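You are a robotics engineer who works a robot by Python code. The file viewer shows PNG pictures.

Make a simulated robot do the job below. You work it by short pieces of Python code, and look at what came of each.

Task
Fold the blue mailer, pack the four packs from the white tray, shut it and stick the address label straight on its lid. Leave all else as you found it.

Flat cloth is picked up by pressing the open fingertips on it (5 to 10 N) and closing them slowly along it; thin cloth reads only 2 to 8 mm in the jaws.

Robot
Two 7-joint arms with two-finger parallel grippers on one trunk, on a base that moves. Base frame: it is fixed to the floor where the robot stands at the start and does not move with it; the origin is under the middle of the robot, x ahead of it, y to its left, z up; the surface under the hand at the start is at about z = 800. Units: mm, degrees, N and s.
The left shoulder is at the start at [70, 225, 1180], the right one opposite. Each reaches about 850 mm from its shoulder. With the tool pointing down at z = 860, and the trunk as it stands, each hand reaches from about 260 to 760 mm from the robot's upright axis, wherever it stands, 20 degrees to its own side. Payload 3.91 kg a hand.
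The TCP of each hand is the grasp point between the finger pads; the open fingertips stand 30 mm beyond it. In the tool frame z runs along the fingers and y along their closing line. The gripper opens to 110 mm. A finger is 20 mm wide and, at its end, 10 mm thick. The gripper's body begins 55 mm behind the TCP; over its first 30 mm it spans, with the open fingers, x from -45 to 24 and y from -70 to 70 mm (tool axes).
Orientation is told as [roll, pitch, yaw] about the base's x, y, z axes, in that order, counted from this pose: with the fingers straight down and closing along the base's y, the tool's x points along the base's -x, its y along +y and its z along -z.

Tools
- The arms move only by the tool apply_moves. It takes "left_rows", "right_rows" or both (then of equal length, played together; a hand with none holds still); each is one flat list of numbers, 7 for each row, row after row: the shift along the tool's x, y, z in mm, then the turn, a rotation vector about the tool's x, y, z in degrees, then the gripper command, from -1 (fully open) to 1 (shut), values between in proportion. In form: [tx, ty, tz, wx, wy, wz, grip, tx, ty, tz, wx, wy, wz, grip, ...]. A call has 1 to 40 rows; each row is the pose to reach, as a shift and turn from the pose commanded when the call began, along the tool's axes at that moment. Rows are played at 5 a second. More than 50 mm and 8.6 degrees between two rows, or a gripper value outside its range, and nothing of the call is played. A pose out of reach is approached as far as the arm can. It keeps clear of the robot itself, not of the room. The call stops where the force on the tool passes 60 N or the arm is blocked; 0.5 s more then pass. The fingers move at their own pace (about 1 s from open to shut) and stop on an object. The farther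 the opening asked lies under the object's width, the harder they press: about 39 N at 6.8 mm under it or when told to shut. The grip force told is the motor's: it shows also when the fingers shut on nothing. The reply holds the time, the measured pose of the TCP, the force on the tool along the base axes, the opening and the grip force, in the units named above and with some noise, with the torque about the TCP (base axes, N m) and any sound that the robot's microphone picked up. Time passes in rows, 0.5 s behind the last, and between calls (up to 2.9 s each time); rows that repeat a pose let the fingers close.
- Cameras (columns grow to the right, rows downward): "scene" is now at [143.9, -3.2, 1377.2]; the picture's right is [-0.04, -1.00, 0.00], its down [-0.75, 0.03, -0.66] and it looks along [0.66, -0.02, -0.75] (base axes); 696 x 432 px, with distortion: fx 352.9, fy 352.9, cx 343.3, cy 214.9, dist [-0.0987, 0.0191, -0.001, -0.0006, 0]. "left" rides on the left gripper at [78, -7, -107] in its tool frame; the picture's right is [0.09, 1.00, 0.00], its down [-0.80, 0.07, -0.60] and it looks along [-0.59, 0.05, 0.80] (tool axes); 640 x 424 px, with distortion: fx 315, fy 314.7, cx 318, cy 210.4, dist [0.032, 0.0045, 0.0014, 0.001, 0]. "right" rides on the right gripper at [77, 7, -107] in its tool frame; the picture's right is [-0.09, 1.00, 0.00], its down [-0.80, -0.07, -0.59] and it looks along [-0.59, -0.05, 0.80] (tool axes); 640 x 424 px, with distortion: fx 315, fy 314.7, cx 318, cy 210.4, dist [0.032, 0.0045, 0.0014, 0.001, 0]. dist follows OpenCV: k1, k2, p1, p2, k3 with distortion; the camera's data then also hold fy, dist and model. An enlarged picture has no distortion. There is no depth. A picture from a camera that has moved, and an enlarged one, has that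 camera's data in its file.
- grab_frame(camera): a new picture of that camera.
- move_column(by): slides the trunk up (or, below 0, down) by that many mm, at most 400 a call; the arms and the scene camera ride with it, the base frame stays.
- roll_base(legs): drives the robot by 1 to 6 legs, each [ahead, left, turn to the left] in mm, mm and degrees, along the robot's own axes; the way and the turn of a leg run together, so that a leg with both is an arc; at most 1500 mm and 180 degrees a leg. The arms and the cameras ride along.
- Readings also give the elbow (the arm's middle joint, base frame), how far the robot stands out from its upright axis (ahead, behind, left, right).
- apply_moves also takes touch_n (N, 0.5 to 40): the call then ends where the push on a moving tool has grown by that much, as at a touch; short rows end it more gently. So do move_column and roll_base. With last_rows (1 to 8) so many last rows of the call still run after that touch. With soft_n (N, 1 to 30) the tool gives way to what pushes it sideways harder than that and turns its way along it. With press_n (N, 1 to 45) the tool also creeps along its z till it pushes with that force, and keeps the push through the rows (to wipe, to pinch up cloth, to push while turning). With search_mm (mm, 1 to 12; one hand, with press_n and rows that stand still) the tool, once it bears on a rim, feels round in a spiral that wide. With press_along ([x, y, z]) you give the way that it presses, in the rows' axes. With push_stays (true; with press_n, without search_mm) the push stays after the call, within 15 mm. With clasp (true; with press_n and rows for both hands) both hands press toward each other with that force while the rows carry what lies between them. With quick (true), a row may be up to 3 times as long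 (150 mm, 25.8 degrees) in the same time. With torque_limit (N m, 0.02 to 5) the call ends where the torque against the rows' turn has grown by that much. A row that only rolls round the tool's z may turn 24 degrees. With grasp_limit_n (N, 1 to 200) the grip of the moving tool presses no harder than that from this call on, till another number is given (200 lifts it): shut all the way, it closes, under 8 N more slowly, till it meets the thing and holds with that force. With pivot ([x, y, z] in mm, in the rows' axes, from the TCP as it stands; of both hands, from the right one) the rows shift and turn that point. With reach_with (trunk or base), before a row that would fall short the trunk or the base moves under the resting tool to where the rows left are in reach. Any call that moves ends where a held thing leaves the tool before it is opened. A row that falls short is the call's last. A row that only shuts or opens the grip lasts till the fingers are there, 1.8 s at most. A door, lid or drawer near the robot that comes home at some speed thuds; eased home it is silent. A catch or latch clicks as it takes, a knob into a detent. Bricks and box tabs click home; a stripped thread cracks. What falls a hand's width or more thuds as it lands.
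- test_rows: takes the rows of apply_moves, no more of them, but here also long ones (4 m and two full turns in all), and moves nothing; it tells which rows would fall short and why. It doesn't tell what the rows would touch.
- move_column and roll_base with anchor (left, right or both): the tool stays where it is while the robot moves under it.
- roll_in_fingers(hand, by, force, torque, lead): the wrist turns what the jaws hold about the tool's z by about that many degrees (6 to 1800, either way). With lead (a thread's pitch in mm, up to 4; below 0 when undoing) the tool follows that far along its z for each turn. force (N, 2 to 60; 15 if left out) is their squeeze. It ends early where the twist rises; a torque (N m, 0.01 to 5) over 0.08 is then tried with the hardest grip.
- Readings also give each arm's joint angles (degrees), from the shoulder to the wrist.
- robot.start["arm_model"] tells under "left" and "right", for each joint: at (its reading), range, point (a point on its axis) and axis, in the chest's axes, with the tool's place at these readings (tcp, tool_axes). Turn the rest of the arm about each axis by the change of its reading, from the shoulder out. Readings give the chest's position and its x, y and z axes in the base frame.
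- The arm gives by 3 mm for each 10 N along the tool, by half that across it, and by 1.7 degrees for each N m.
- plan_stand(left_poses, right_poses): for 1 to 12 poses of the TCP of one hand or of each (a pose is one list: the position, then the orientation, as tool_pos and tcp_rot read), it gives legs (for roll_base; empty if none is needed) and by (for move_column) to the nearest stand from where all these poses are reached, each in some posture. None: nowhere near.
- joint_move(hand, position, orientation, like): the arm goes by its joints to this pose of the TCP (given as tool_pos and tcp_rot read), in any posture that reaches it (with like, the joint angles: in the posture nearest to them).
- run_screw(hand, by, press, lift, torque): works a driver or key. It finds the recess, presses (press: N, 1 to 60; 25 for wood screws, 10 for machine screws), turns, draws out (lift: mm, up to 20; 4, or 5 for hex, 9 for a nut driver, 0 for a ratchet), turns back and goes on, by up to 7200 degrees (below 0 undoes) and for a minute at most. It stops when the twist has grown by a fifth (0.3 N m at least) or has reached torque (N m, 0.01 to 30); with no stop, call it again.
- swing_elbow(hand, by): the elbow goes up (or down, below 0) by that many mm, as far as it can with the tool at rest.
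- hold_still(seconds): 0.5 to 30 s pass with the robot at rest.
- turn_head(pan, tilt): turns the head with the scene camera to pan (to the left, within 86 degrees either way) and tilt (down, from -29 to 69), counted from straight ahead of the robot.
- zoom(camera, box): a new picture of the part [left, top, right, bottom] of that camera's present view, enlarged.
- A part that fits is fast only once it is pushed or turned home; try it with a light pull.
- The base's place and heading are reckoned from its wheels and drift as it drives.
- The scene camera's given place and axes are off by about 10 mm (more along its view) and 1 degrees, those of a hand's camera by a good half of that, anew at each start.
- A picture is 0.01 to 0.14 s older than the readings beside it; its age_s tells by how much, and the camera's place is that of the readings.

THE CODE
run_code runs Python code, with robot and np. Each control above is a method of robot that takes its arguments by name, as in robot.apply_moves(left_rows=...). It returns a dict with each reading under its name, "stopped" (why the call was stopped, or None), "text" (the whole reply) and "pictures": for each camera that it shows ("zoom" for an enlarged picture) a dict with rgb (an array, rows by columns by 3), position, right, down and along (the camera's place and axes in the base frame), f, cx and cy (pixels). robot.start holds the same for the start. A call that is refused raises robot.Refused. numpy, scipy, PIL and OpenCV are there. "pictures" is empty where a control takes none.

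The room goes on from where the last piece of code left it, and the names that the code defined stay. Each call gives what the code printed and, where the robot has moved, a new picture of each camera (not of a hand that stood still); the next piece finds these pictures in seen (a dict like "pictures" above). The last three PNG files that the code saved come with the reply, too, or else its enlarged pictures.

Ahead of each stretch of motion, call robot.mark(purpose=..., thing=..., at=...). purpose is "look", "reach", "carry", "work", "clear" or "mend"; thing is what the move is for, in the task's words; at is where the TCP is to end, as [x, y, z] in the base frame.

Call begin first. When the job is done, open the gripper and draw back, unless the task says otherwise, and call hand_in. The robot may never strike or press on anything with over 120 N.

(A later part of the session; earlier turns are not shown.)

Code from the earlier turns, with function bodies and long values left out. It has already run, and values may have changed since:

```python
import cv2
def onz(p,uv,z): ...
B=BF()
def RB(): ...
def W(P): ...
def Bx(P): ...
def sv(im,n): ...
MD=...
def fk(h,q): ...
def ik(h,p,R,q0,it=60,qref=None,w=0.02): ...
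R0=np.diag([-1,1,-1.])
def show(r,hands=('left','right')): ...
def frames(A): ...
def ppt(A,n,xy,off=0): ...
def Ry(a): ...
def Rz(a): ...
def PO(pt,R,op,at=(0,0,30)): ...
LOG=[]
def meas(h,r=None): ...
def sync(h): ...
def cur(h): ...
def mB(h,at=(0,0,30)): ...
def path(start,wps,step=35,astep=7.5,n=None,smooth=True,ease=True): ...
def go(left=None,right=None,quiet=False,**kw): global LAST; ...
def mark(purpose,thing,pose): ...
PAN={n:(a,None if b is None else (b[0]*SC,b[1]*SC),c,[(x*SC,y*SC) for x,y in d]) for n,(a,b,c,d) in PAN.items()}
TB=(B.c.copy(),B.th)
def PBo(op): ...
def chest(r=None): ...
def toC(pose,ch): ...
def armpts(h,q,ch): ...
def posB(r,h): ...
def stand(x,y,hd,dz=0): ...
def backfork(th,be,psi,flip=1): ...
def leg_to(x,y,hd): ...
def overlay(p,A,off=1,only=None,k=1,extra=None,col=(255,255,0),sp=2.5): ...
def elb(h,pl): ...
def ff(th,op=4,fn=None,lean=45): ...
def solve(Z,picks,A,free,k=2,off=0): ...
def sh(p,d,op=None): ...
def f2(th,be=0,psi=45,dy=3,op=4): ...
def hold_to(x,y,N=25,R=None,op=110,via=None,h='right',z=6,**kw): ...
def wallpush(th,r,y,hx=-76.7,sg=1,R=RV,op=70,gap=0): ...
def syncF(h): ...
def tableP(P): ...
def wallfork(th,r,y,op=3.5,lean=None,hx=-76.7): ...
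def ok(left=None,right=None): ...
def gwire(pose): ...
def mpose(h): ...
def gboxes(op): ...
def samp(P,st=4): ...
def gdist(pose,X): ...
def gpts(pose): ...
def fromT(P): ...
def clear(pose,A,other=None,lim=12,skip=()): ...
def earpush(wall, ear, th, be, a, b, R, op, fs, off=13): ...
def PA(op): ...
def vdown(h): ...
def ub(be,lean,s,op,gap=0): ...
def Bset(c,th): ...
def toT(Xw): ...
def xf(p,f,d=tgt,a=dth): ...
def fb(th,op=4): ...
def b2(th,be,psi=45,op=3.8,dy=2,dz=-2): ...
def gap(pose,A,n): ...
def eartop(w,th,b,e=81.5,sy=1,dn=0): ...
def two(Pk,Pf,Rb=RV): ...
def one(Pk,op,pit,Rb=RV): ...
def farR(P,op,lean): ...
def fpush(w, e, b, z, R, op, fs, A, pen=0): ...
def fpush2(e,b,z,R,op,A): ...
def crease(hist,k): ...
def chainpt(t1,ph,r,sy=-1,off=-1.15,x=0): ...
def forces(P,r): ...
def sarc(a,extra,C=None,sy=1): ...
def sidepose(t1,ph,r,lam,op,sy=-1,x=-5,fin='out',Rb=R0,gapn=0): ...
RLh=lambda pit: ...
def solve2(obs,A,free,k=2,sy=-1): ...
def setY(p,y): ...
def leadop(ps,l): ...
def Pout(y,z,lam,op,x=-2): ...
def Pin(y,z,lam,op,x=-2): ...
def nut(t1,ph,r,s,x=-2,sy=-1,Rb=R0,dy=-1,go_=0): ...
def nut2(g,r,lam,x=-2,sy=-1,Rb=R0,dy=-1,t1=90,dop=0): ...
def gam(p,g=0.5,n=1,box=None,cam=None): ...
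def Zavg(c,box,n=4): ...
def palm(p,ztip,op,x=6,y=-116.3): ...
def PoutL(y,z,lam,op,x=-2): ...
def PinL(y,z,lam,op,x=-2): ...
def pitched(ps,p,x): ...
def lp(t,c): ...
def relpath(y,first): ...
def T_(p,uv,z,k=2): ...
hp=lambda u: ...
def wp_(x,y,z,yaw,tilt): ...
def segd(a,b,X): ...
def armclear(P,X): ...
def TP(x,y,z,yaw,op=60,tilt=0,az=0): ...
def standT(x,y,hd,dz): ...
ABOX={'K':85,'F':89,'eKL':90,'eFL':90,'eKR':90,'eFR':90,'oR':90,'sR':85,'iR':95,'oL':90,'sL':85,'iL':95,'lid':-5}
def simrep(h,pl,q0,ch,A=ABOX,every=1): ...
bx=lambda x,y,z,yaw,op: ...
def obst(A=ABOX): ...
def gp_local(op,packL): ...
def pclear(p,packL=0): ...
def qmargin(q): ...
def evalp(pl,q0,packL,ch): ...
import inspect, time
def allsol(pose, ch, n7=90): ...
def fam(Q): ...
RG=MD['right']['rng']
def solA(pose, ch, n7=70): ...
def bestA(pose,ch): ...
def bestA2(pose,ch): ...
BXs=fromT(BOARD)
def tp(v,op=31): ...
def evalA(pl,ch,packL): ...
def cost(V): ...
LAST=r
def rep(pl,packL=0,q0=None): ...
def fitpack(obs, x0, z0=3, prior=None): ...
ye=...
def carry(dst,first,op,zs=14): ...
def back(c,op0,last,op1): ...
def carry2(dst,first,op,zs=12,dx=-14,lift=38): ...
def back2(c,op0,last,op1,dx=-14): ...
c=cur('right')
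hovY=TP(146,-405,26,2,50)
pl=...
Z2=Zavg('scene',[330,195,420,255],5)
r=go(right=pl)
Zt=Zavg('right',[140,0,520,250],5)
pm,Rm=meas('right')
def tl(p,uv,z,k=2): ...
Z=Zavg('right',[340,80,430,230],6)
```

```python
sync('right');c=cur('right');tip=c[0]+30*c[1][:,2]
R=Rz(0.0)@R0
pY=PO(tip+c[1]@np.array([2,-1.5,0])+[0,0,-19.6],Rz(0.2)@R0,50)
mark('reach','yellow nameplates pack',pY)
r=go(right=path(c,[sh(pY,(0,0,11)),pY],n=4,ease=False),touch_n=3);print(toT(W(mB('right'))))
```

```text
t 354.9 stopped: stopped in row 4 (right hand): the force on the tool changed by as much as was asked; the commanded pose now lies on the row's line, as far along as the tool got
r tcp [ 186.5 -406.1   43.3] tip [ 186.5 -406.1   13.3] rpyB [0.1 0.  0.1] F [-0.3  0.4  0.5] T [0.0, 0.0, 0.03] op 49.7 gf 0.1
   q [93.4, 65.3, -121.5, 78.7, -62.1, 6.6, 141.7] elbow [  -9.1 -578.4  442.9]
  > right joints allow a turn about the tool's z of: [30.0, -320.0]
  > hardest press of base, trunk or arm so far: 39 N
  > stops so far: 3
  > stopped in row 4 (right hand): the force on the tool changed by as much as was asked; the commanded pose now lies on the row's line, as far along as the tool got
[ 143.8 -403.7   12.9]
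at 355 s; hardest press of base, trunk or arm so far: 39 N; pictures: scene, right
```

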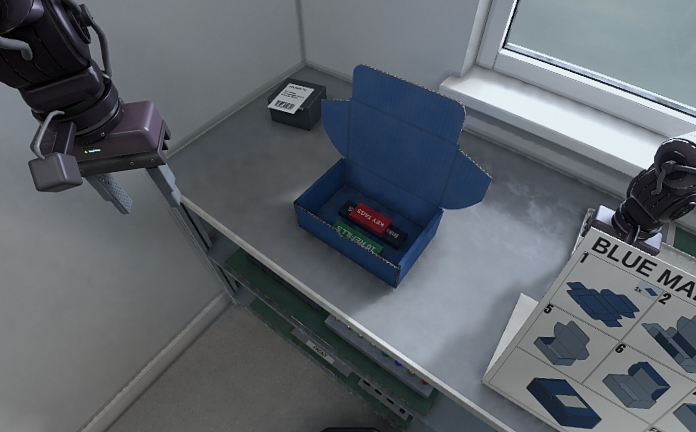

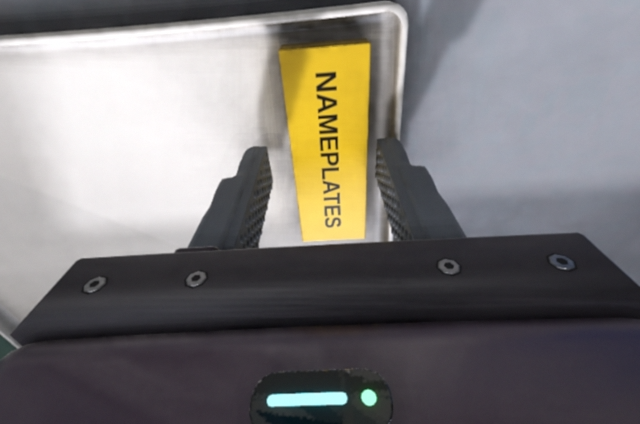

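```python
Zt=Zavg('right',[140,0,520,250],5);sv(cv2.resize(Zt['rgb'],None,fx=2,fy=2,interpolation=cv2.INTER_CUBIC),'t1.png')
print(Bx(Zt['position']),W(mB('right')))
print(LAST['text'][:400])
```

```text
[ 114.7 -403.2  151.8] [ 613.1 -581.7  814. ]
time: 354.9
left_tool_pos: [295.6, 63.1, 1116.0]
left_tcp_rot: [0.2, -3.4, 31.1]
left_force: [0.2, 0.6, 0.1]
left_wrist_torque: [-0.04, 0.02, 0.02]
left_opening: 50.4
left_grip_force: 0.0
left_joint angles: [145.4, 53.4, -127.4, 122.6, -81.1, 27.2, 161.3]
left_elbow: [15.8, 179.1, 1392.8]
right_tool_pos: [613.1, -581.8, 844.0]
right_tcp_rot: [0.1, 0.0, -15.7]
right_force: [-0.2, 0.5, 0.5]
right_wr
at 355 s; hardest press of base, trunk or arm so far: 39 N; pictures: t1.png
```

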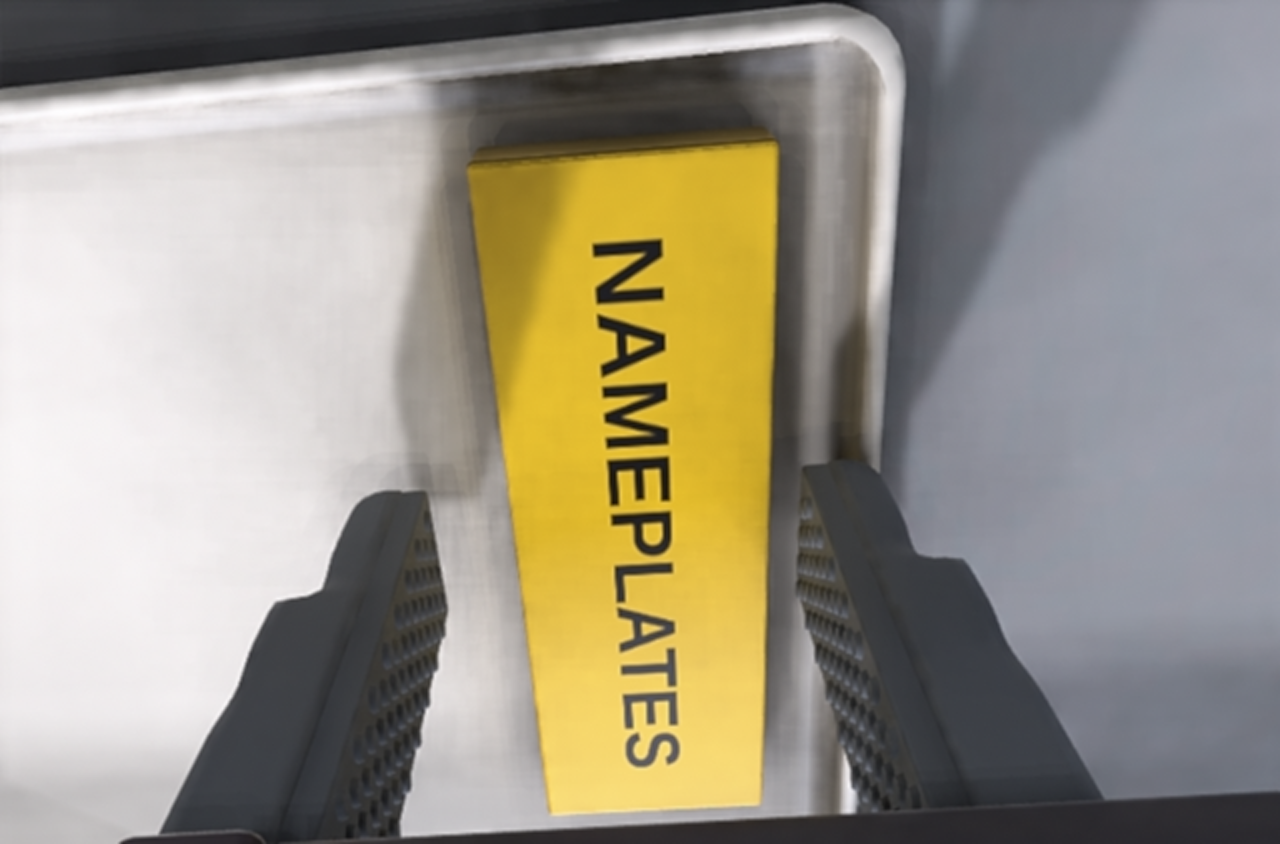

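```python
c=cur('right')
r=go(right=[sh(c,(0,0,0.3),43),sh(c,(0,0,-2.5),43),sh(c,(0,-0.3,-6.3),43)],touch_n=3);print(toT(W(mB('right'))))
if mB('right')[2]<9.5:
    c=cur('right');r=go(right=[sh(c,(0,0,0),31)]*2)
```

```text
t 356.0 stopped: None
r tcp [ 187.5 -408.5   35.8] tip [ 187.5 -408.5    5.8] rpyB [-0.   0.1  0.1] F [0. 0. 0.] T [0.01, 0.0, 0.0] op 43.1 gf 0.1
   q [92.2, 64.8, -121.5, 77.9, -61.2, 6.8, 141.6] elbow [  -7.  -575.3  436.9]
  > right joints allow a turn about the tool's z of: [30.0, -320.0]
  > hardest press of base, trunk or arm so far: 39 N
  > stops so far: 3
[ 144.7 -406.1    5.4]
t 357.2 stopped: None
r tcp [ 186.  -408.7   36.7] tip [ 186.  -408.6    6.7] rpyB [0.2 0.  0.1] F [ 0.4 -0.1  0.7] T [0.0, 0.07, 0.01] op 35.3 gf 23.2
   q [92.2, 65.2, -121.4, 78.5, -60.9, 6.5, 141.6] elbow [  -8.8 -578.8  435.8]
  > right joints allow a turn about the tool's z of: [30.0, -320.0]
  > hardest press of base, trunk or arm so far: 39 N
  > stops so far: 3
at 357 s; hardest press of base, trunk or arm so far: 39 N; pictures: scene, right
```

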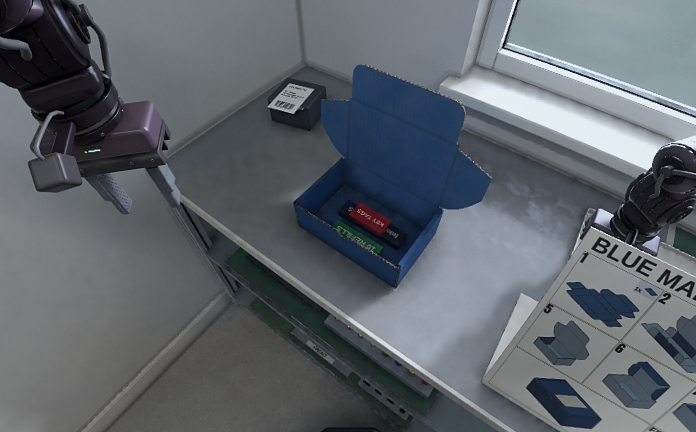

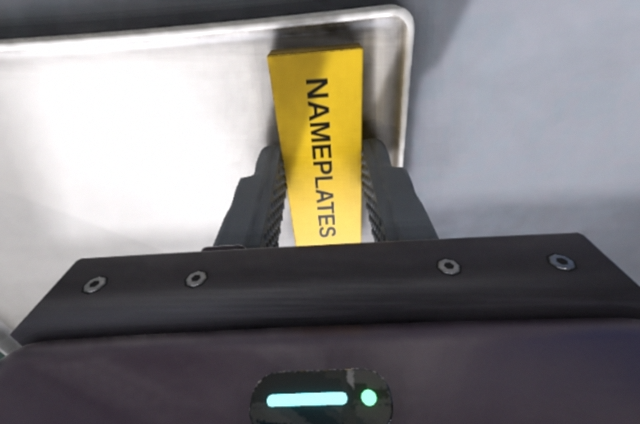

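```python
sync('right')
dY=bx(-38,0,15.8,90,31)
c=cur('right')
pl=path(c,[sh(c,(0,0,38),31),tp((138,-325,165,27,10,70),31),tp((55,-230,246,56,16,70),31),tp((-84,-122,192,85,3,70),31),sh(dY,(-3,-3,105),31),sh(dY,(0,0,60),31),sh(dY,(0,0,20),31)],step=42)
rep(pl,100);ok(right=pl+[dY])
mark('carry','yellow nameplates pack',dY)
r=go(right=pl)
Z=Zavg('right',[200,0,520,212],4);sv(cv2.resize(gam(Z)['rgb'],None,fx=2,fy=2,interpolation=cv2.INTER_CUBIC),'t1.png')
```

```text
n 23 margin [19, 18, 15, 16, 14, 12, 14, 14, 13, 15, 14, 16, 19, 19, 22, 21, 21, 23, 21, 23, 22, 23, 22]
 arm 88.0 tool [80, 77, 62, 50, 47, 46, 50, 56, 66, 62, 59, 47, 40, 70, 71, 72, 72, 72, 57, 38, 22, 15, 11]
 sim err 0.0 simarm 86.0 q end [  92.    1. -119.   65.  -64.   14.  103.] min margin 6.0
t 362.3 stopped: None
r tcp [-41.3   5.   63.5] tip [-41.3   5.   33.5] rpyB [ 0.  0. 90.] F [ 0.8  0.9 -0.2] T [-0.03, 0.0, -0.02] op 35.3 gf 22.8
   q [94.2, 0.7, -122.4, 67.4, -61.1, 15.6, 106.6] elbow [ -49.2 -259.   453.6]
  > right joints allow a turn about the tool's z of: [80.0, -290.0]
  > hardest press of base, trunk or arm so far: 39 N
  > stops so far: 3
at 362 s; hardest press of base, trunk or arm so far: 39 N; pictures: scene, right, t1.png
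```

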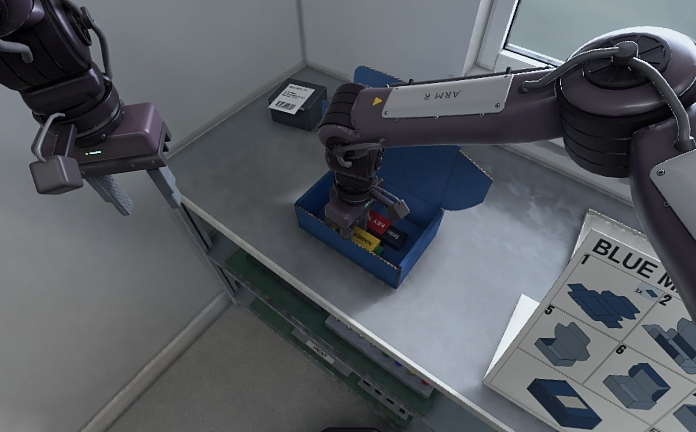

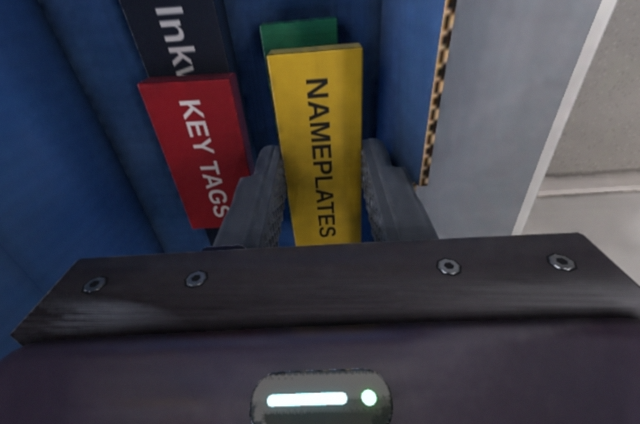

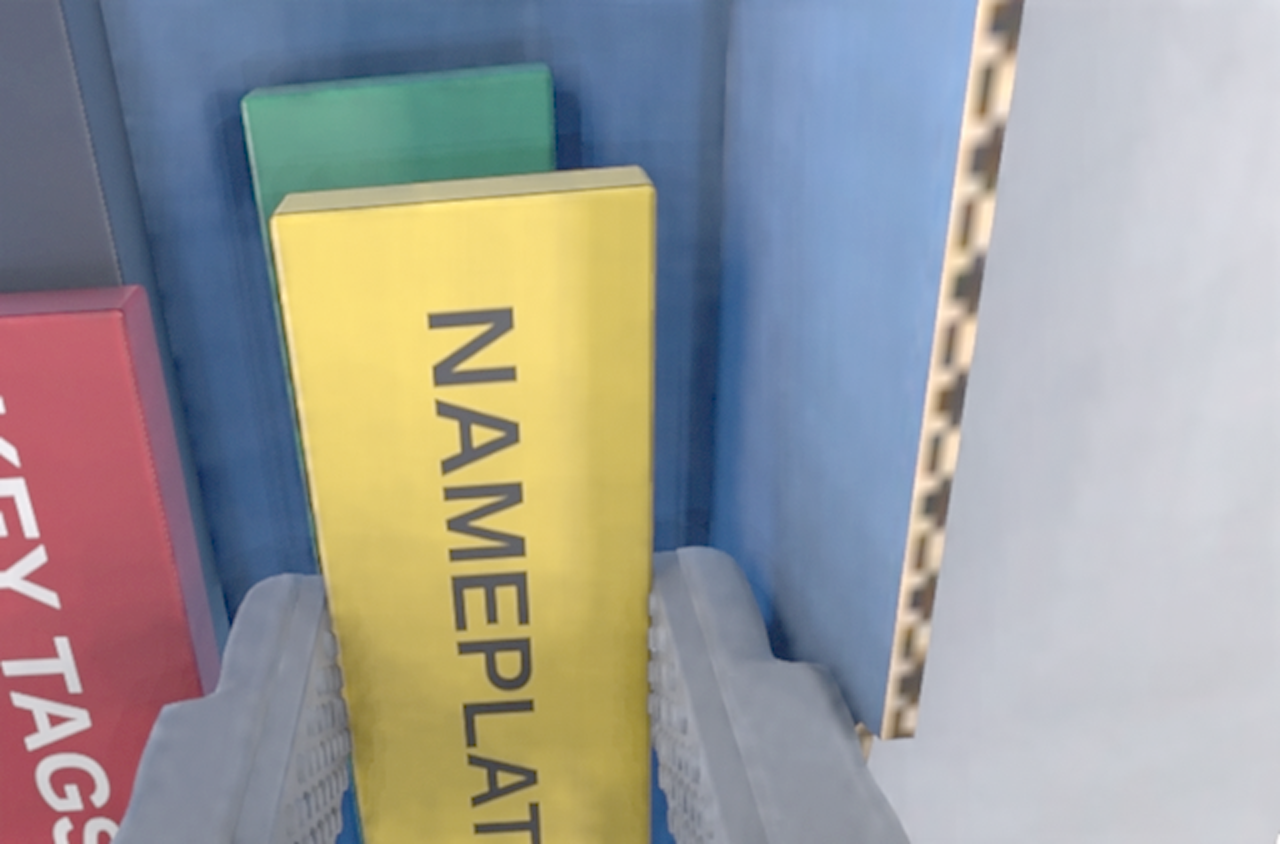

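```python
pm,Rm=meas('right')
redy=tl(Z,(178,570),32)[1];wally=tl(Z,(886,700),79)[1];gy=(tl(Z,(242,100),12)[1]+tl(Z,(552,70),12)[1])/2
print('red edge',redy,'wall',wally,'green centre',gy)
# tool y points to the front; free span: red edge+10+21 .. wall-14-21
dx=-((redy+31)+(wally-35))/2;print(dx)
assert 0<dx<7
sync('right');c=cur('right')
r=go(right=path(c,[sh(c,(dx,-2,-7)),sh(c,(dx,-3,-19))],n=4,ease=False),touch_n=3)
```

```text
red edge -35.6 wall 34.1 green centre -5.999999999999999
2.75
t 363.9 stopped: stopped in row 4 (right hand): the force on the tool changed by as much as was asked; the commanded pose now lies on the row's line, as far along as the tool got
r tcp [-38.1   0.1  46.1] tip [-38.1   0.   16.1] rpyB [ 0.   0.1 90. ] F [-0.6 -0.3 -0.2] T [0.02, -0.0, 0.02] op 35.3 gf 22.6
   q [92.2, 0.8, -123.3, 65.8, -59.9, 14.9, 105.5] elbow [ -43.1 -261.4  444.6]
  > right joints allow a turn about the tool's z of: [80.0, -290.0]
  > hardest press of base, trunk or arm so far: 39 N
  > stops so far: 3
  > stopped in row 4 (right hand): the force on the tool changed by as much as was asked; the commanded pose now lies on the row's line, as far along as the tool got
at 364 s; hardest press of base, trunk or arm so far: 39 N; pictures: scene, right
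```

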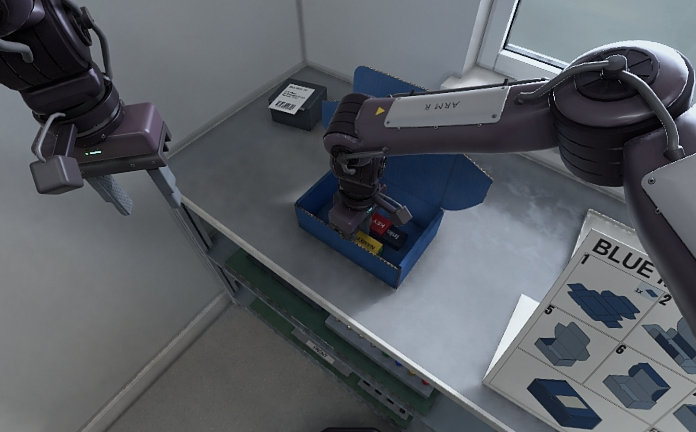

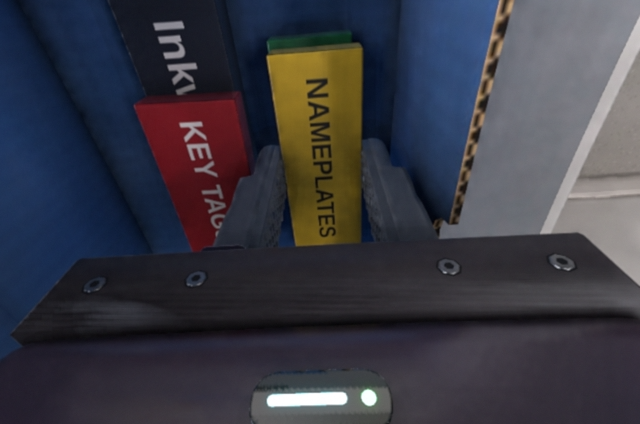

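```python
for n in('dR','tuck','lid','K'):
    print(n,[np.round(x,1).tolist() if not isinstance(x,str) and x is not None else x for x in PAN[n]])
print(ppt(ABOX,'lid',(153.3,0),0),ppt(ABOX,'tuck',(302.2,0),0),ppt(ABOX,'tuck',(374,0),0))
print(MD['left']['rng'].T, fk('left',np.zeros(7))[3].round(1))
```

```text
dR ['lid', [0.0, -109.2], [-1, 0, 0], [[155.8, -109.2], [157.3, -119.1], [161.7, -130.0], [168.7, -140.9], [177.6, -150.3], [194.5, -163.7], [217.3, -177.6], [271.4, -177.6], [294.7, -109.2]]]
tuck ['lid', [302.2, 0.0], [0, -1, 0], [[302.2, -104.2], [354.3, -104.2], [368.1, -98.2], [374.1, -84.3], [374.1, 84.3], [368.1, 98.2], [354.3, 104.2], [302.2, 104.2]]]
lid ['K', [153.3, 0.0], [0, -1, 0], [[153.3, -109.2], [302.2, -109.2], [302.2, 109.2], [153.3, 109.2]]]
K ['base', [75.9, 0.0], [0, -1, 0], [[75.9, -117.4], [153.3, -117.4], [153.3, 117.4], [75.9, 117.4]]]
[82.7  0.  78.1] [ 89.2   0.  226.9] [ 92.3   0.  298.6]
[[ -66.  -23. -147.    2.  -84. -115. -172.]
 [ 170.  147.  147.  144.   84.  115.  172.]] [[ 0. -1.  0.]
 [ 1. -0.  0.]
 [-0.  0.  1.]
 [ 0. -1.  0.]
 [ 1.  0.  0.]
 [ 0. -1.  0.]
 [-0.  0.  1.]]
at 364 s; hardest press of base, trunk or arm so far: 39 N; pictures: none, as the robot has not moved
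```

```python
def AL(phi,al=0,tk=0,K=85):  # phi = lid angle from upright (forward +)
    A=dict(ABOX);A['K']=K;A['lid']=phi+90-K;A['dL']=A['dR']=al;A['tuck']=tk;return A
def flapP(s,phi,al,op,r=104,d=53,tilt=8,back=0,K=85,extra=0):
    A=AL(phi,al,0,K);n='dL' if s>0 else 'dR';Rf=frames(A)[n][0]
    tip=ppt(A,n,(153.3+r,s*(109.2+d)),0)
    t=np.radians(tilt);z=np.array([-np.cos(t),-s*np.sin(t),0]);x=np.array([-np.sin(t),s*np.cos(t),0]);R=Rf@np.c_[x,np.cross(z,x),z]
    return PO(tip-back*R[:,2],R,op)
def tilted(x,y,z,tau,op,yaw=0,az=0): return PO((x,y,z),Rz(az)@Ry(-tau)@Rz(yaw-az)@R0,op)
Mi=np.diag([1,-1,1.])
def allsolH(h,pose,ch,n7=120):
    if h=='right': return allsol(pose,ch,n7)
    p,R=toC(pose,ch);p=Mi@p;R=Mi@R@Mi;c,Rc=ch
    return allsol((Bx(Rc@p+c),RB().T@Rc@R,0),ch,n7)
def info(h,pose,ch):
    Q=allsolH(h,pose,ch);Q=Q[(Q[:,2]<0)&(Q[:,1]<95)&(Q[:,4]<20)] if len(Q) else Q
    if not len(Q):return None
    mg=np.minimum(Q-RG[:,0],RG[:,1]-Q).min(1);i=mg.argmax();P=armpts(h,Q[i],ch)
    return Q[i],mg[i],P
print(flapP(1,-2.5,0,25)[0],flapP(1,-2.5,90,25)[0],flapP(1,45,90,25)[0],flapP(1,45,90,25)[1].round(2))
KL=[flapP(1,-2.5,0,25,back=45),flapP(1,-2.5,0,0),flapP(1,-2.5,90,0),flapP(1,45,92,0),flapP(1,45,92,20,back=40),tilted(25,20,140,10,0,-90),tilted(0,20,82,10,0,-90),TP(100,345,75,14,20,80,14)]
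KR=[flapP(-1,-2.5,0,25,back=45),flapP(-1,-2.5,0,0),flapP(-1,-2.5,90,0),flapP(-1,45,92,0),flapP(-1,45,92,20,back=40),tilted(-75,0,236,45,0),tilted(-95,0,183,45,0),tilted(-62,0,105,45,0)]
for st in[(-520,-60,0,0),(-520,-60,0,60),(-560,-60,0,0),(-560,-60,0,60),(-520,-90,5,60),(-540,-110,10,60)]:
    ch=standT(*st);print(st)
    for h,KK in(('left',KL),('right',KR)):
        for p in KK:
            I=info(h,p,ch);print('   ',h[0],'none' if I is None else (I[0].round(0).astype(int).tolist(),round(I[1]),'elb',I[2][3].round(0).tolist(),round(armclear(I[2],BXs))))
```

```text
8.5 166.4 211.7] [ 31.3 109.2 214.2] [-52.3 109.2 132.2] [[-0.6  0.   0.8]
 [ 0.   1.  -0. ]
 [-0.8  0.  -0.6]]
(-520, -60, 0, 0)
    l ([130, 29, -135, 76, -72, 46, 42], 12, 'elb', [-187.0, 297.0, 543.0], 487)
    l ([124, 31, -131, 79, -70, 40, 45], 14, 'elb', [-178.0, 309.0, 519.0], 471)
    l ([134, 30, -131, 103, -64, 27, 158], 14, 'elb', [-202.0, 305.0, 555.0], 393)
    l ([65, 57, -80, 141, -80, -70, 166], 3, 'elb', [-237.0, 407.0, 307.0], 400)
    l none
    l ([126, 20, -126, 105, -59, 17, 82], 21, 'elb', [-165.0, 252.0, 541.0], 298)
    l ([119, 21, -126, 109, -57, 8, 85], 21, 'elb', [-147.0, 255.0, 509.0], 296)
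    l ([-7, 39, -10, 101, 20, -21, 36], 43, 'elb', [-412.0, 352.0, 142.0], 560)
    r ([127, 16, -128, 74, -68, 48, 56], 16, 'elb', [-167.0, -352.0, 546.0], 148)
    r ([122, 17, -127, 77, -65, 42, 59], 19, 'elb', [-155.0, -359.0, 524.0], 125)
    r ([120, 16, -112, 92, -75, 23, 163], 9, 'elb', [-151.0, -352.0, 520.0], 181)
    r ([22, 24, -46, 131, -68, -98, 120], 13, 'elb', [-289.0, -392.0, 127.0], 141)
    r ([12, 17, -40, 137, -70, -105, 111], 7, 'elb', [-332.0, -357.0, 99.0], 163)
    r ([146, -8, -104, 123, -71, 1, -140], 13, 'elb', [-240.0, -221.0, 622.0], 350)
    r ([141, -16, -106, 125, -72, -5, -132], 7, 'elb', [-224.0, -184.0, 596.0], 343)
    r ([42, 16, -80, 122, 1, -105, 79], 10, 'elb', [-207.0, -349.0, 166.0], 92)
(-520, -60, 0, 60)
    l ([123, 32, -132, 79, -68, 39, 45], 15, 'elb', [-176.0, 311.0, 572.0], 487)
    l ([115, 34, -127, 79, -68, 32, 45], 16, 'elb', [-165.0, 320.0, 539.0], 471)
    l ([118, 35, -121, 102, -69, 15, 155], 15, 'elb', [-173.0, 325.0, 552.0], 393)
    l ([92, 58, -141, 137, 18, -71, 100], 6, 'elb', [-230.0, 413.0, 431.0], 400)
    l ([84, 54, -113, 143, -64, -76, 169], 1, 'elb', [-213.0, 398.0, 414.0], 413)
    l ([114, 21, -122, 102, -62, 7, 79], 22, 'elb', [-138.0, 259.0, 546.0], 298)
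    l ([103, 23, -119, 104, -62, -4, 79], 22, 'elb', [-126.0, 268.0, 496.0], 296)
    l ([-7, 30, -8, 91, 19, -11, 30], 53, 'elb', [-413.0, 314.0, 177.0], 553)
    r ([120, 18, -128, 77, -63, 40, 59], 19, 'elb', [-153.0, -362.0, 577.0], 148)
    r ([114, 19, -124, 77, -63, 34, 59], 21, 'elb', [-140.0, -366.0, 547.0], 125)
    r ([111, 17, -111, 92, -74, 14, 163], 9, 'elb', [-133.0, -356.0, 537.0], 181)
    r ([45, 33, -76, 124, -63, -90, 143], 20, 'elb', [-220.0, -433.0, 260.0], 151)
    r ([28, 30, -61, 131, -68, -99, 134], 13, 'elb', [-274.0, -419.0, 208.0], 171)
    r ([140, -16, -110, 122, -69, -7, -134], 7, 'elb', [-221.0, -185.0, 654.0], 350)
    r ([43, 14, -82, 126, -1, -111, 82], 4, 'elb', [-206.0, -340.0, 225.0], 122)
    r ([45, 18, -89, 117, 0, -98, 88], 17, 'elb', [-203.0, -360.0, 234.0], 125)
(-560, -60, 0, 0)
    l ([125, 20, -139, 62, -72, 53, 36], 8, 'elb', [-201.0, 256.0, 534.0], 484)
    l ([120, 23, -134, 65, -70, 46, 39], 13, 'elb', [-194.0, 272.0, 510.0], 470)
    l ([129, 27, -130, 92, -65, 29, 152], 17, 'elb', [-222.0, 287.0, 543.0], 393)
    l ([80, 59, -96, 136, -59, -64, 152], 8, 'elb', [-273.0, 413.0, 350.0], 400)
    l ([5, 33, -13, 142, -78, -79, 114], 2, 'elb', [-399.0, 329.0, 130.0], 413)
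    l ([123, 17, -126, 95, -59, 20, 77], 21, 'elb', [-194.0, 238.0, 531.0], 298)
    l ([112, 21, -120, 99, -63, 7, 77], 21, 'elb', [-175.0, 258.0, 479.0], 296)
    l ([3, 40, -16, 93, 19, -22, 39], 51, 'elb', [-412.0, 355.0, 146.0], 561)
    r ([122, 8, -132, 58, -71, 53, 48], 13, 'elb', [-189.0, -311.0, 529.0], 148)
    r ([119, 10, -132, 63, -65, 48, 53], 15, 'elb', [-181.0, -321.0, 513.0], 126)
    r ([123, 10, -122, 83, -67, 31, 160], 12, 'elb', [-194.0, -320.0, 536.0], 182)
    r ([30, 26, -48, 125, -65, -91, 120], 19, 'elb', [-298.0, -401.0, 148.0], 156)
    r ([17, 16, -37, 131, -71, -100, 111], 13, 'elb', [-346.0, -356.0, 107.0], 179)
    r ([147, -8, -111, 119, -64, 0, -146], 15, 'elb', [-283.0, -224.0, 624.0], 350)
    r ([136, -12, -110, 120, -72, -10, -140], 11, 'elb', [-241.0, -204.0, 583.0], 343)
    r ([41, 16, -75, 117, 1, -100, 74], 15, 'elb', [-251.0, -346.0, 162.0], 127)
(-560, -60, 0, 60)
    l ([119, 24, -134, 64, -69, 45, 39], 13, 'elb', [-191.0, 275.0, 562.0], 487)
    l ([112, 26, -128, 65, -69, 37, 39], 15, 'elb', [-182.0, 284.0, 531.0], 471)
    l ([120, 28, -127, 92, -64, 20, 152], 20, 'elb', [-202.0, 295.0, 565.0], 393)
    l ([99, 52, -134, 131, -21, -66, 137], 13, 'elb', [-245.0, 393.0, 457.0], 400)
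    l ([103, 48, -131, 138, -47, -68, 163], 6, 'elb', [-235.0, 381.0, 475.0], 414)
    l ([112, 19, -122, 93, -61, 10, 74], 23, 'elb', [-171.0, 246.0, 539.0], 299)
    l ([102, 21, -119, 95, -62, 0, 74], 22, 'elb', [-162.0, 257.0, 492.0], 296)
    l ([2, 31, -14, 84, 19, -12, 33], 54, 'elb', [-411.0, 318.0, 181.0], 554)
    r ([116, 11, -128, 61, -67, 45, 51], 17, 'elb', [-176.0, -327.0, 559.0], 148)
    r ([111, 12, -128, 63, -63, 41, 53], 19, 'elb', [-168.0, -330.0, 537.0], 126)
    r ([111, 13, -115, 81, -71, 18, 158], 13, 'elb', [-169.0, -333.0, 540.0], 181)
    r ([56, 34, -82, 119, -58, -82, 143], 25, 'elb', [-233.0, -434.0, 295.0], 171)
    r ([37, 32, -63, 126, -65, -92, 134], 18, 'elb', [-283.0, -425.0, 233.0], 190)
    r ([135, -12, -114, 117, -68, -11, -143], 11, 'elb', [-239.0, -204.0, 641.0], 349)
    r ([41, 15, -76, 122, 0, -106, 77], 9, 'elb', [-250.0, -342.0, 222.0], 157)
    r ([43, 18, -83, 112, 0, -93, 82], 22, 'elb', [-248.0, -359.0, 228.0], 160)
(-520, -90, 5, 60)
    l ([120, 25, -132, 71, -68, 42, 39], 15, 'elb', [-188.0, 277.0, 569.0], 487)
    l ([116, 26, -132, 73, -64, 38, 42], 15, 'elb', [-181.0, 282.0, 548.0], 471)
    l ([122, 29, -127, 98, -63, 19, 152], 20, 'elb', [-200.0, 294.0, 571.0], 393)
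    l ([64, 66, -110, 135, 19, -64, 79], 9, 'elb', [-325.0, 419.0, 373.0], 401)
    l ([-38, -14, -16, 142, 20, -50, -30], 2, 'elb', [-582.0, 52.0, 200.0], 413)
    l ([112, 20, -120, 99, -62, 7, 74], 22, 'elb', [-162.0, 250.0, 539.0], 299)
    l ([107, 19, -124, 102, -57, 0, 77], 23, 'elb', [-153.0, 248.0, 515.0], 296)
    l ([1, 34, -17, 86, 18, -10, 36], 57, 'elb', [-411.0, 308.0, 189.0], 554)
    r ([123, 22, -129, 82, -61, 39, 65], 18, 'elb', [-137.0, -384.0, 584.0], 148)
    r ([116, 23, -126, 82, -61, 33, 65], 21, 'elb', [-122.0, -386.0, 554.0], 125)
    r ([107, 21, -106, 93, -78, 10, 166], 6, 'elb', [-107.0, -371.0, 521.0], 181)
    r ([39, 33, -71, 124, -58, -96, 137], 19, 'elb', [-208.0, -438.0, 240.0], 132)
    r ([33, 33, -69, 132, -49, -102, 126], 12, 'elb', [-229.0, -443.0, 226.0], 143)
    r ([141, -17, -111, 120, -70, -4, -132], 6, 'elb', [-215.0, -184.0, 653.0], 350)
    r ([43, 13, -82, 124, 0, -114, 85], 1, 'elb', [-179.0, -336.0, 227.0], 100)
    r ([44, 17, -88, 115, 0, -101, 91], 14, 'elb', [-178.0, -358.0, 232.0], 102)
(-540, -110, 10, 60)
    l ([115, 13, -135, 53, -70, 51, 30], 12, 'elb', [-203.0, 222.0, 552.0], 485)
    l ([110, 14, -132, 56, -67, 45, 33], 15, 'elb', [-198.0, 231.0, 530.0], 468)
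    l ([119, 21, -127, 88, -61, 23, 146], 20, 'elb', [-229.0, 261.0, 569.0], 393)
    l ([-20, 4, -15, 129, 11, -55, -4], 15, 'elb', [-550.0, 129.0, 151.0], 400)
    l ([-24, 9, -18, 137, 15, -57, -4], 7, 'elb', [-574.0, 149.0, 161.0], 413)
    l ([112, 13, -122, 91, -59, 12, 68], 25, 'elb', [-199.0, 224.0, 541.0], 299)
    l ([103, 16, -120, 93, -59, 2, 68], 25, 'elb', [-191.0, 237.0, 498.0], 297)
    l ([17, 37, -35, 76, 19, -10, 45], 60, 'elb', [-405.0, 310.0, 209.0], 556)
    r ([122, 25, -130, 81, -63, 39, 65], 17, 'elb', [-133.0, -388.0, 579.0], 148)
    r ([116, 26, -127, 80, -62, 32, 65], 20, 'elb', [-120.0, -390.0, 549.0], 125)
    r ([107, 23, -106, 91, -79, 10, 166], 5, 'elb', [-105.0, -373.0, 517.0], 181)
    r ([41, 37, -74, 124, -44, -95, 129], 20, 'elb', [-195.0, -451.0, 254.0], 129)
    r ([37, 37, -72, 131, -36, -101, 120], 13, 'elb', [-209.0, -453.0, 242.0], 135)
    r ([133, -13, -112, 116, -77, -7, -134], 7, 'elb', [-192.0, -197.0, 631.0], 350)
    r ([131, -22, -117, 116, -73, -9, -126], 1, 'elb', [-204.0, -155.0, 611.0], 343)
    r ([43, 18, -84, 112, 0, -101, 91], 14, 'elb', [-179.0, -358.0, 230.0], 102)
at 364 s; hardest press of base, trunk or arm so far: 39 N; pictures: none, as the robot has not moved
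```

```python
mid=RG.mean(1);half=(RG[:,1]-RG[:,0])/2
def costq(q,pw=6): return (((q-mid)/half)**pw).sum()
def gradq(q,pw=6): return pw*((q-mid)/half)**(pw-1)/half
def costb(q): return (1/(q-RG[:,0]+8)+1/(RG[:,1]-q+8)).sum()
def relax(h,p,R,q,cf,n=8,st=2.5):
    for k in range(n):
        pp,RR,P,A=fk(h,q);J=np.r_[np.cross(A,pp-P).T,200*A.T];nv=np.linalg.svd(J)[2][-1]
        c0=cf(q);cp=cf(np.clip(q+st*nv,RG[:,0]-5,RG[:,1]+5));cm=cf(np.clip(q-st*nv,RG[:,0]-5,RG[:,1]+5))
        if c0<=min(cp,cm):break
        q2,e,a,P=ik(h,p,R,np.clip(q+st*nv*(1 if cp<cm else -1),RG[:,0],RG[:,1]),it=4)
        if e>1 or a>.5:break
        q=q2
    return q
for nm,cf in(('p2',lambda q:costq(q,2)),('p4',lambda q:costq(q,4)),('p8',lambda q:costq(q,8)),('bar',costb)):
    D=[]
    for r_ in LOG[::6]:
        for h in('left','right'):
            q=np.array(r_[h+'_joint angles']);p,R,_,_=fk(h,q);D.append(np.linalg.norm(relax(h,p,R,q,cf,n=30)-q))
    print(nm,np.percentile(D,[25,50,75,90]).round(1))
```

```text
p2 [20.9 27.5 44.9 62.2]
p4 [ 5.   7.5 14.4 32.5]
p8 [ 5.   7.5 10.  20. ]
bar [ 5.   7.5 15.8 20. ]
at 364 s; hardest press of base, trunk or arm so far: 39 N; pictures: none, as the robot has not moved
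```

```python
cf8=lambda q:costq(q,8)
def sim2(h,poses,q0=None,ch=None,nr=2):
    ch=ch or chest();q=np.array(LAST[h+'_joint angles'] if q0 is None else q0,float);out=[]
    for ps in poses:
        p,R=toC(ps,ch);q,e,a,P=ik(h,p,R,q,it=25)
        if e<1 and a<.5: q=relax(h,p,R,q,cf8,n=nr)
        out.append((q,e,a,armpts(h,q,ch)))
    return out
def summ(h,o,nm=''):
    Q=np.array([x[0] for x in o]);E=np.array([x[3][3] for x in o])
    print('   ',h[0],nm,'err',round(max(x[1]+3*x[2] for x in o),1),'mg',round(min(qmargin(q) for q in Q)),'qend',Q[-1].round(0).astype(int).tolist(),'elb y',E[:,1].min().round(0),E[:,1].max().round(0),'z',E[:,2].min().round(0),'board',round(min(armclear(x[3],BXs) for x in o)));return Q[-1]
def seqF1(s,phi=36,tl_=3,d=56):
    a=[flapP(s,-2.5,al,0,d=d,tilt=tl_) for al in np.linspace(0,92,13)]
    b=[flapP(s,ph,92,0,d=d,tilt=tl_) for ph in np.linspace(-2.5,phi,7)]
    c_=[flapP(s,phi,92,16,d=d,tilt=tl_,back=k) for k in(15,32)]
    return a,b,c_
for st in[(-540,-50,0,60),(-570,-50,0,60),(-600,-50,0,60),(-570,-50,0,120),(-570,0,0,60),(-570,-20,-8,60),(-570,-100,8,60)]:
    ch=standT(*st);print(st)
    for h,s in(('left',1),('right',-1)):
        a,b,c_=seqF1(s);I=info(h,a[0],ch)
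        if I is None: print('  none');continue
        q=summ(h,sim2(h,a,I[0],ch),'twist');q=summ(h,sim2(h,b+c_,q,ch),'lead')
```

```text
(-540, -50, 0, 60)
    l twist err 0.2 mg 14 qend [117, 28, -122, 91, -70, 23, 153] elb y 292.0 320.0 z 542.0 board 389
    l lead err 1.0 mg 0 qend [78, 51, -87, 134, -84, -48, 172] elb y 302.0 398.0 z 400.0 board 389
    r twist err 0.2 mg 11 qend [114, 13, -118, 83, -70, 25, 161] elb y -351.0 -324.0 z 544.0 board 131
    r lead err 32.9 mg 0 qend [74, 35, -85, 126, -84, -51, 172] elb y -432.0 -324.0 z 361.0 board 168
(-570, -50, 0, 60)
    l twist err 0.2 mg 14 qend [115, 24, -123, 83, -70, 25, 149] elb y 262.0 300.0 z 534.0 board 389
    l lead err 0.2 mg 4 qend [94, 50, -104, 130, -71, -43, 168] elb y 282.0 392.0 z 450.0 board 389
    r twist err 0.2 mg 13 qend [112, 9, -119, 74, -71, 27, 155] elb y -328.0 -296.0 z 530.0 board 131
    r lead err 19.6 mg 0 qend [78, 32, -87, 120, -84, -49, 172] elb y -417.0 -305.0 z 374.0 board 183
(-600, -50, 0, 60)
    l twist err 0.2 mg 12 qend [113, 19, -124, 73, -71, 28, 144] elb y 223.0 275.0 z 514.0 board 389
    l lead err 0.2 mg 11 qend [91, 49, -101, 124, -69, -42, 161] elb y 260.0 392.0 z 442.0 board 389
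    r twist err 0.2 mg 10 qend [110, 4, -123, 64, -71, 32, 150] elb y -302.0 -252.0 z 506.0 board 131
    r lead err 5.3 mg 0 qend [81, 29, -88, 114, -84, -47, 172] elb y -402.0 -280.0 z 397.0 board 183
(-570, -50, 0, 120)
    l twist err 0.2 mg 14 qend [105, 25, -119, 80, -70, 17, 147] elb y 266.0 304.0 z 553.0 board 389
    l lead err 0.2 mg 14 qend [78, 52, -100, 125, -60, -53, 153] elb y 288.0 401.0 z 455.0 board 389
    r twist err 0.2 mg 14 qend [103, 10, -117, 72, -70, 19, 154] elb y -332.0 -298.0 z 548.0 board 131
    r lead err 0.2 mg 0 qend [69, 29, -88, 114, -83, -59, 172] elb y -400.0 -307.0 z 403.0 board 183
(-570, 0, 0, 60)
    l twist err 0.2 mg 14 qend [114, 17, -122, 80, -70, 26, 154] elb y 286.0 319.0 z 532.0 board 389
    l lead err 8.3 mg 0 qend [79, 41, -87, 125, -84, -48, 172] elb y 297.0 406.0 z 387.0 board 389
    r twist err 0.2 mg 14 qend [114, 17, -122, 79, -70, 26, 152] elb y -314.0 -279.0 z 532.0 board 131
    r lead err 4.6 mg 0 qend [79, 40, -88, 125, -84, -48, 172] elb y -402.0 -293.0 z 396.0 board 183
(-570, -20, -8, 60)
    l twist err 0.2 mg 12 qend [117, 33, -123, 90, -72, 22, 155] elb y 303.0 332.0 z 539.0 board 389
    l lead err 8.9 mg 0 qend [74, 57, -83, 133, -84, -49, 172] elb y 311.0 407.0 z 386.0 board 389
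    r twist err 0.2 mg 11 qend [111, 0, -121, 66, -70, 31, 149] elb y -293.0 -244.0 z 512.0 board 131
    r lead err 0.1 mg 0 qend [85, 25, -93, 116, -81, -45, 172] elb y -396.0 -274.0 z 414.0 board 183
(-570, -100, 8, 60)
    l twist err 0.2 mg 10 qend [113, 16, -124, 74, -70, 28, 140] elb y 194.0 251.0 z 515.0 board 389
    l lead err 0.2 mg 14 qend [91, 52, -101, 126, -62, -40, 150] elb y 240.0 383.0 z 439.0 board 389
    r twist err 0.3 mg 10 qend [112, 14, -119, 78, -72, 25, 162] elb y -361.0 -332.0 z 539.0 board 131
    r lead err 43.1 mg 0 qend [72, 36, -81, 121, -84, -52, 172] elb y -440.0 -332.0 z 353.0 board 154
at 364 s; hardest press of base, trunk or arm so far: 39 N; pictures: none, as the robot has not moved
```

```python
res=[];t0=time.time()
for x in(-560,-590,-620):
  for y,hd in((-50,0),(-10,0),(-30,-6),(10,-6),(20,-12)):
    for dz in(110,160,210):
        ch=standT(x,y,hd,dz);M=[];ey=0
        for h,s in(('left',1),('right',-1)):
            a,b,c_=seqF1(s);I=info(h,a[0],ch)
            if I is None: M+=[-9,-9];continue
            o=sim2(h,a[::2]+b[1::2]+b[-1:]+c_,I[0],ch,nr=4)
            for oo in(o[:7],o[7:]): M.append(round(min(qmargin(z_[0])-z_[1]-3*z_[2] for z_ in oo)))
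            if s>0: ey=max(z_[3][3][1] for z_ in o)
        res.append((min(M),x,y,hd,dz,M,round(ey)))
res.sort(reverse=True)
for r_ in res[:14]:print(r_)
print(time.time()-t0)
```

```text
(15, -560, 10, -6, 210, [15, 15, 15, 16], 427)
(15, -560, -10, 0, 210, [15, 16, 15, 16], 423)
(15, -590, -10, 0, 210, [15, 16, 15, 16], 416)
(14, -560, -30, -6, 210, [15, 17, 14, 16], 420)
(14, -560, -50, 0, 210, [16, 17, 15, 14], 412)
(14, -590, -10, 0, 160, [15, 15, 14, 15], 412)
(14, -620, -10, 0, 210, [14, 18, 15, 17], 375)
(13, -560, -30, -6, 160, [14, 14, 14, 13], 417)
(13, -590, -50, 0, 210, [16, 17, 13, 17], 403)
(12, -560, -10, 0, 160, [14, 13, 15, 12], 417)
(12, -590, 10, -6, 210, [15, 16, 12, 16], 422)
(12, -590, -50, 0, 160, [15, 16, 14, 12], 405)
(12, -620, 10, -6, 210, [15, 16, 12, 14], 416)
(12, -620, -50, 0, 210, [14, 18, 12, 15], 324)
10.194307327270508
at 364 s; hardest press of base, trunk or arm so far: 39 N; pictures: none, as the robot has not moved
```

```python
ST2=(-572,-28,0,205);ch2=standT(*ST2);ch1=chest()
def rel(pose,cha,chb):  # pose as seen after moving the chest from a to b
    p,R=toC(pose,cha);c,Rc=chb;return (Bx(Rc@p+c),RB().T@Rc@R,pose[2])
Lafter=tilted(35,170,345,0,30,-90);Lnow=rel(Lafter,ch2,ch1);print(Lnow[0])
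c=cur('right')
Rnow=bx(-48,-45,135,98,34);Rafter=rel(Rnow,ch1,ch2);print(Rafter[0])
pr_=path(sh(c,(0,0,0),41),[sh(c,(0,0,40),41),sh(c,(-2,-8,95),41),Rnow],n=12)
pl_=path(cur('left'),[Lnow],n=12)
print(len(pr_),len(pl_))
oL=sim2('left',pl_);qL=summ('left',oL);qR=summ('right',sim2('right',pr_))
print('elbow after',armpts('left',qL,ch2)[3])
print([clear(p,ABOX,lim=30) for p in pl_],[clear(p,ABOX,lim=10) for p in pr_])
ok(left=pl_,right=pr_)
# later phases from the new stand
for h,KK in(('left',[tilted(35,35,145,5,0,-90),tilted(0,35,82,5,0,-90)]),('right',[tilted(-55,0,268,32,0,60),tilted(-80,0,200,40,0,60),tilted(-50,0,130,42,0,60),tilted(-68,0,105,42,0,60)])):
    for p in KK:
        I=info(h,p,ch2);print('   ',h[0],'none' if I is None else (I[0].round(0).astype(int).tolist(),round(I[1]),'elb',I[2][3].round(0).tolist(),round(armclear(I[2],BXs))))
```

```text
[-144.4  182.3  231.1]
[-26.8 -68.9 308.3]
12 15
    l  err 0.3 mg 7 qend [119, 26, -129, 82, -69, 29, 53] elb y 152.0 166.0 z 567.0 board 495
    r  err 0.2 mg 18 qend [109, 12, -120, 88, -65, 20, 105] elb y -316.0 -262.0 z 439.0 board 143
elbow after [-209.3  317.9  710.2]
['', '', '', '', '', '', '', '', '', '', '', '', '', '', ''] ['F/f+:4', 'F/f+:4', 'F/f+:4', 'F/f+:8', 'F/f+:8', '', '', '', '', '', '', '']
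Traceback (most recent call last):
  File "code198", line 14, in <module>
    ok(left=pl_,right=pr_)
    ~~^^^^^^^^^^^^^^^^^^^^
  File "code56", line 10, in ok
    t=robot.test_rows(**a)['text']
      ~~~~~~~~~~~~~~~^^^^^
Refused: give rows for one hand, or as many for the one as for the other
at 364 s; hardest press of base, trunk or arm so far: 39 N; pictures: none, as the robot has not moved
```

```python
pr_=path(sh(c,(0,0,0),40.5),[sh(c,(0.5,0,40),40.5),sh(c,(1,-4,88),40.5),Rnow],n=15)
pl_=path(cur('left'),[Lnow],n=15);ok(left=pl_,right=pr_)
mark('clear','yellow nameplates pack',Rnow)
r=go(right=[sh(c,(0,0,0),40.5)],quiet=True);print(r['right_opening'],r['stopped'])
r=go(left=pl_,right=pr_)
```

```text
39.8 None
t 369.5 stopped: None
l tcp [-144.3  183.1  231.2] tip [-144.3  182.8  201.2] rpyB [ -0.3  -0.5 -52.3] F [-0.7  0.1 -1.3] T [-0.02, -0.02, 0.02] op 30.3 gf 0.2
   q [120.0, 27.3, -129.1, 83.3, -68.6, 29.3, 53.1] elbow [-432.4  150.9  569.8]
r tcp [-45.9 -46.6 165.5] tip [-45.7 -46.8 135.5] rpyB [-0.2  0.4 98. ] F [-1.4 -0.3 -0.5] T [-0.02, 0.02, 0.01] op 34.2 gf 0.0
   q [108.0, 13.2, -116.9, 88.9, -67.9, 17.5, 104.0] elbow [ -21.9 -321.4  524.1]
  > left joints allow a turn about the tool's z of: [230.0, -120.0]
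  > right joints allow a turn about the tool's z of: [70.0, -290.0]
  > hardest press of base, trunk or arm so far: 39 N
  > stops so far: 3
at 370 s; hardest press of base, trunk or arm so far: 39 N; pictures: scene, right, left
```

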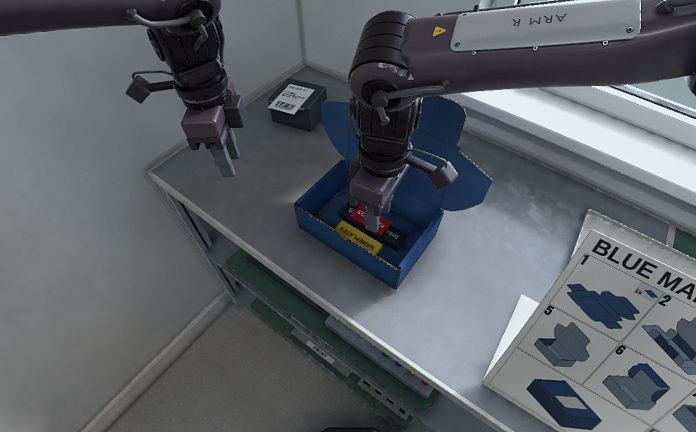

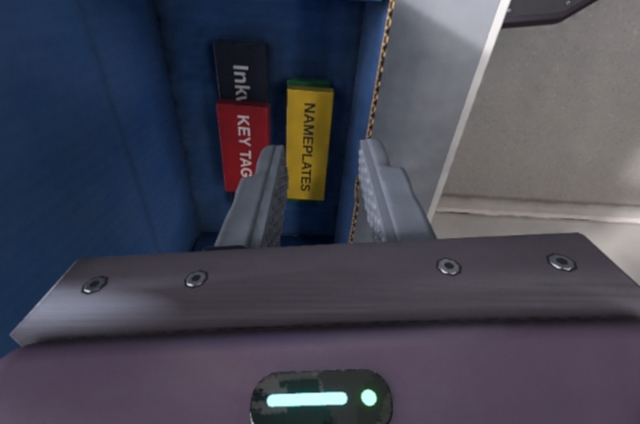

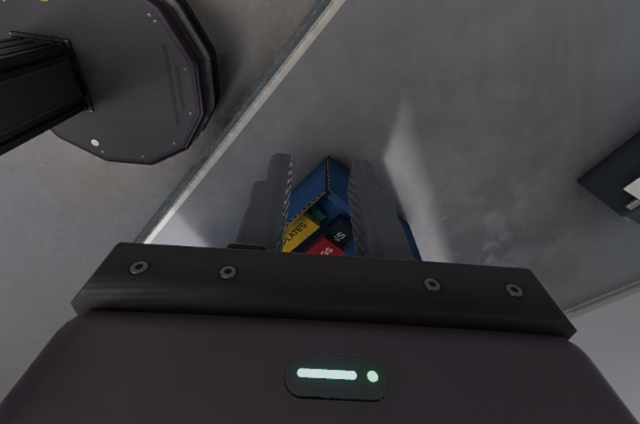

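```python
tgt=fromT(np.array([[ST2[0],ST2[1],0.]]))[0]
leg=leg_to(tgt[0],tgt[1],ST2[2]+TB[1]-B.th);print(leg)
rx,ry,rh=LAST['robot x, y, heading'];c0,Rc0=chest();mn=[]
for u in np.linspace(0,1,11):
    th=leg[2]*u;d=Rz(rh+th/2)[:2,:2]@np.array(leg[:2])*u*np.sinc(np.radians(th)/2/np.pi)
    chu=(np.r_[np.array([rx,ry])+d,0]+Rz(th)@(c0-[rx,ry,0])+[0,0,142],Rz(th)@Rc0)
    mn.append((toT(np.r_[np.array([rx,ry])+d,801])[:2].round(0).tolist(),[round(min(99,pclear(rel(cur(h),chest(),chu)))) for h in('left','right')]))
print(mn)
assert min(min(m[1]) for m in mn)>35
mark('reach','dust flaps of the blue mailer',flapP(-1,-2.5,0,25))
r=robot.move_column(by=142);LAST=r;print(r['stopped'],r['chest position'])
r=robot.roll_base(legs=[leg]);LAST=r;sync('left');sync('right');show(r)
rx,ry,rh=r['robot x, y, heading'];print(toT([rx,ry,801]),rh-TB[1],r['chest position'],r['stands out'])
```

```text
[42.17851142456185, 298.7542017275683, -37.51642276796832]
[([-517.0, -319.0], [99, 99]), ([-531.0, -292.0], [99, 99]), ([-543.0, -265.0], [99, 99]), ([-553.0, -237.0], [99, 99]), ([-562.0, -208.0], [99, 99]), ([-568.0, -178.0], [99, 99]), ([-573.0, -148.0], [99, 99]), ([-576.0, -118.0], [99, 99]), ([-577.0, -88.0], [99, 99]), ([-575.0, -58.0], [99, 99]), ([-572.0, -28.0], [99, 99])]
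None [10.0, -311.0, 1385.2]
t 374.4 stopped: None
l tcp [ 41.5 166.3 371.4] tip [ 41.2 165.9 341.4] rpyB [ -0.4  -0.7 -89.4] F [-0.3  0.4 -0.8] T [-0.02, 0.0, 0.01] op 30.3 gf 0.0
   q [120.3, 27.3, -129.4, 83.5, -68.4, 29.5, 53.2] elbow [-209.9  313.7  710.5]
r tcp [-20.7 -76.7 307.7] tip [-20.6 -76.8 277.7] rpyB [-0.2  0.1 60.8] F [ 0.1  0.9 -0.1] T [0.0, -0.01, 0.02] op 34.2 gf 0.0
   q [107.9, 13.6, -116.6, 89.3, -68.0, 17.2, 104.0] elbow [-167.8 -312.1  668.3]
  > hardest press of base, trunk or arm so far: 39 N
  > stops so far: 3
[-568.1  -39.1   -0.1] 0.5164227679683222 [39.4, -30.3, 1384.5] [621.0, 265.0, 432.0, 349.0]
at 374 s; hardest press of base, trunk or arm so far: 39 N; pictures: scene, right, left
```

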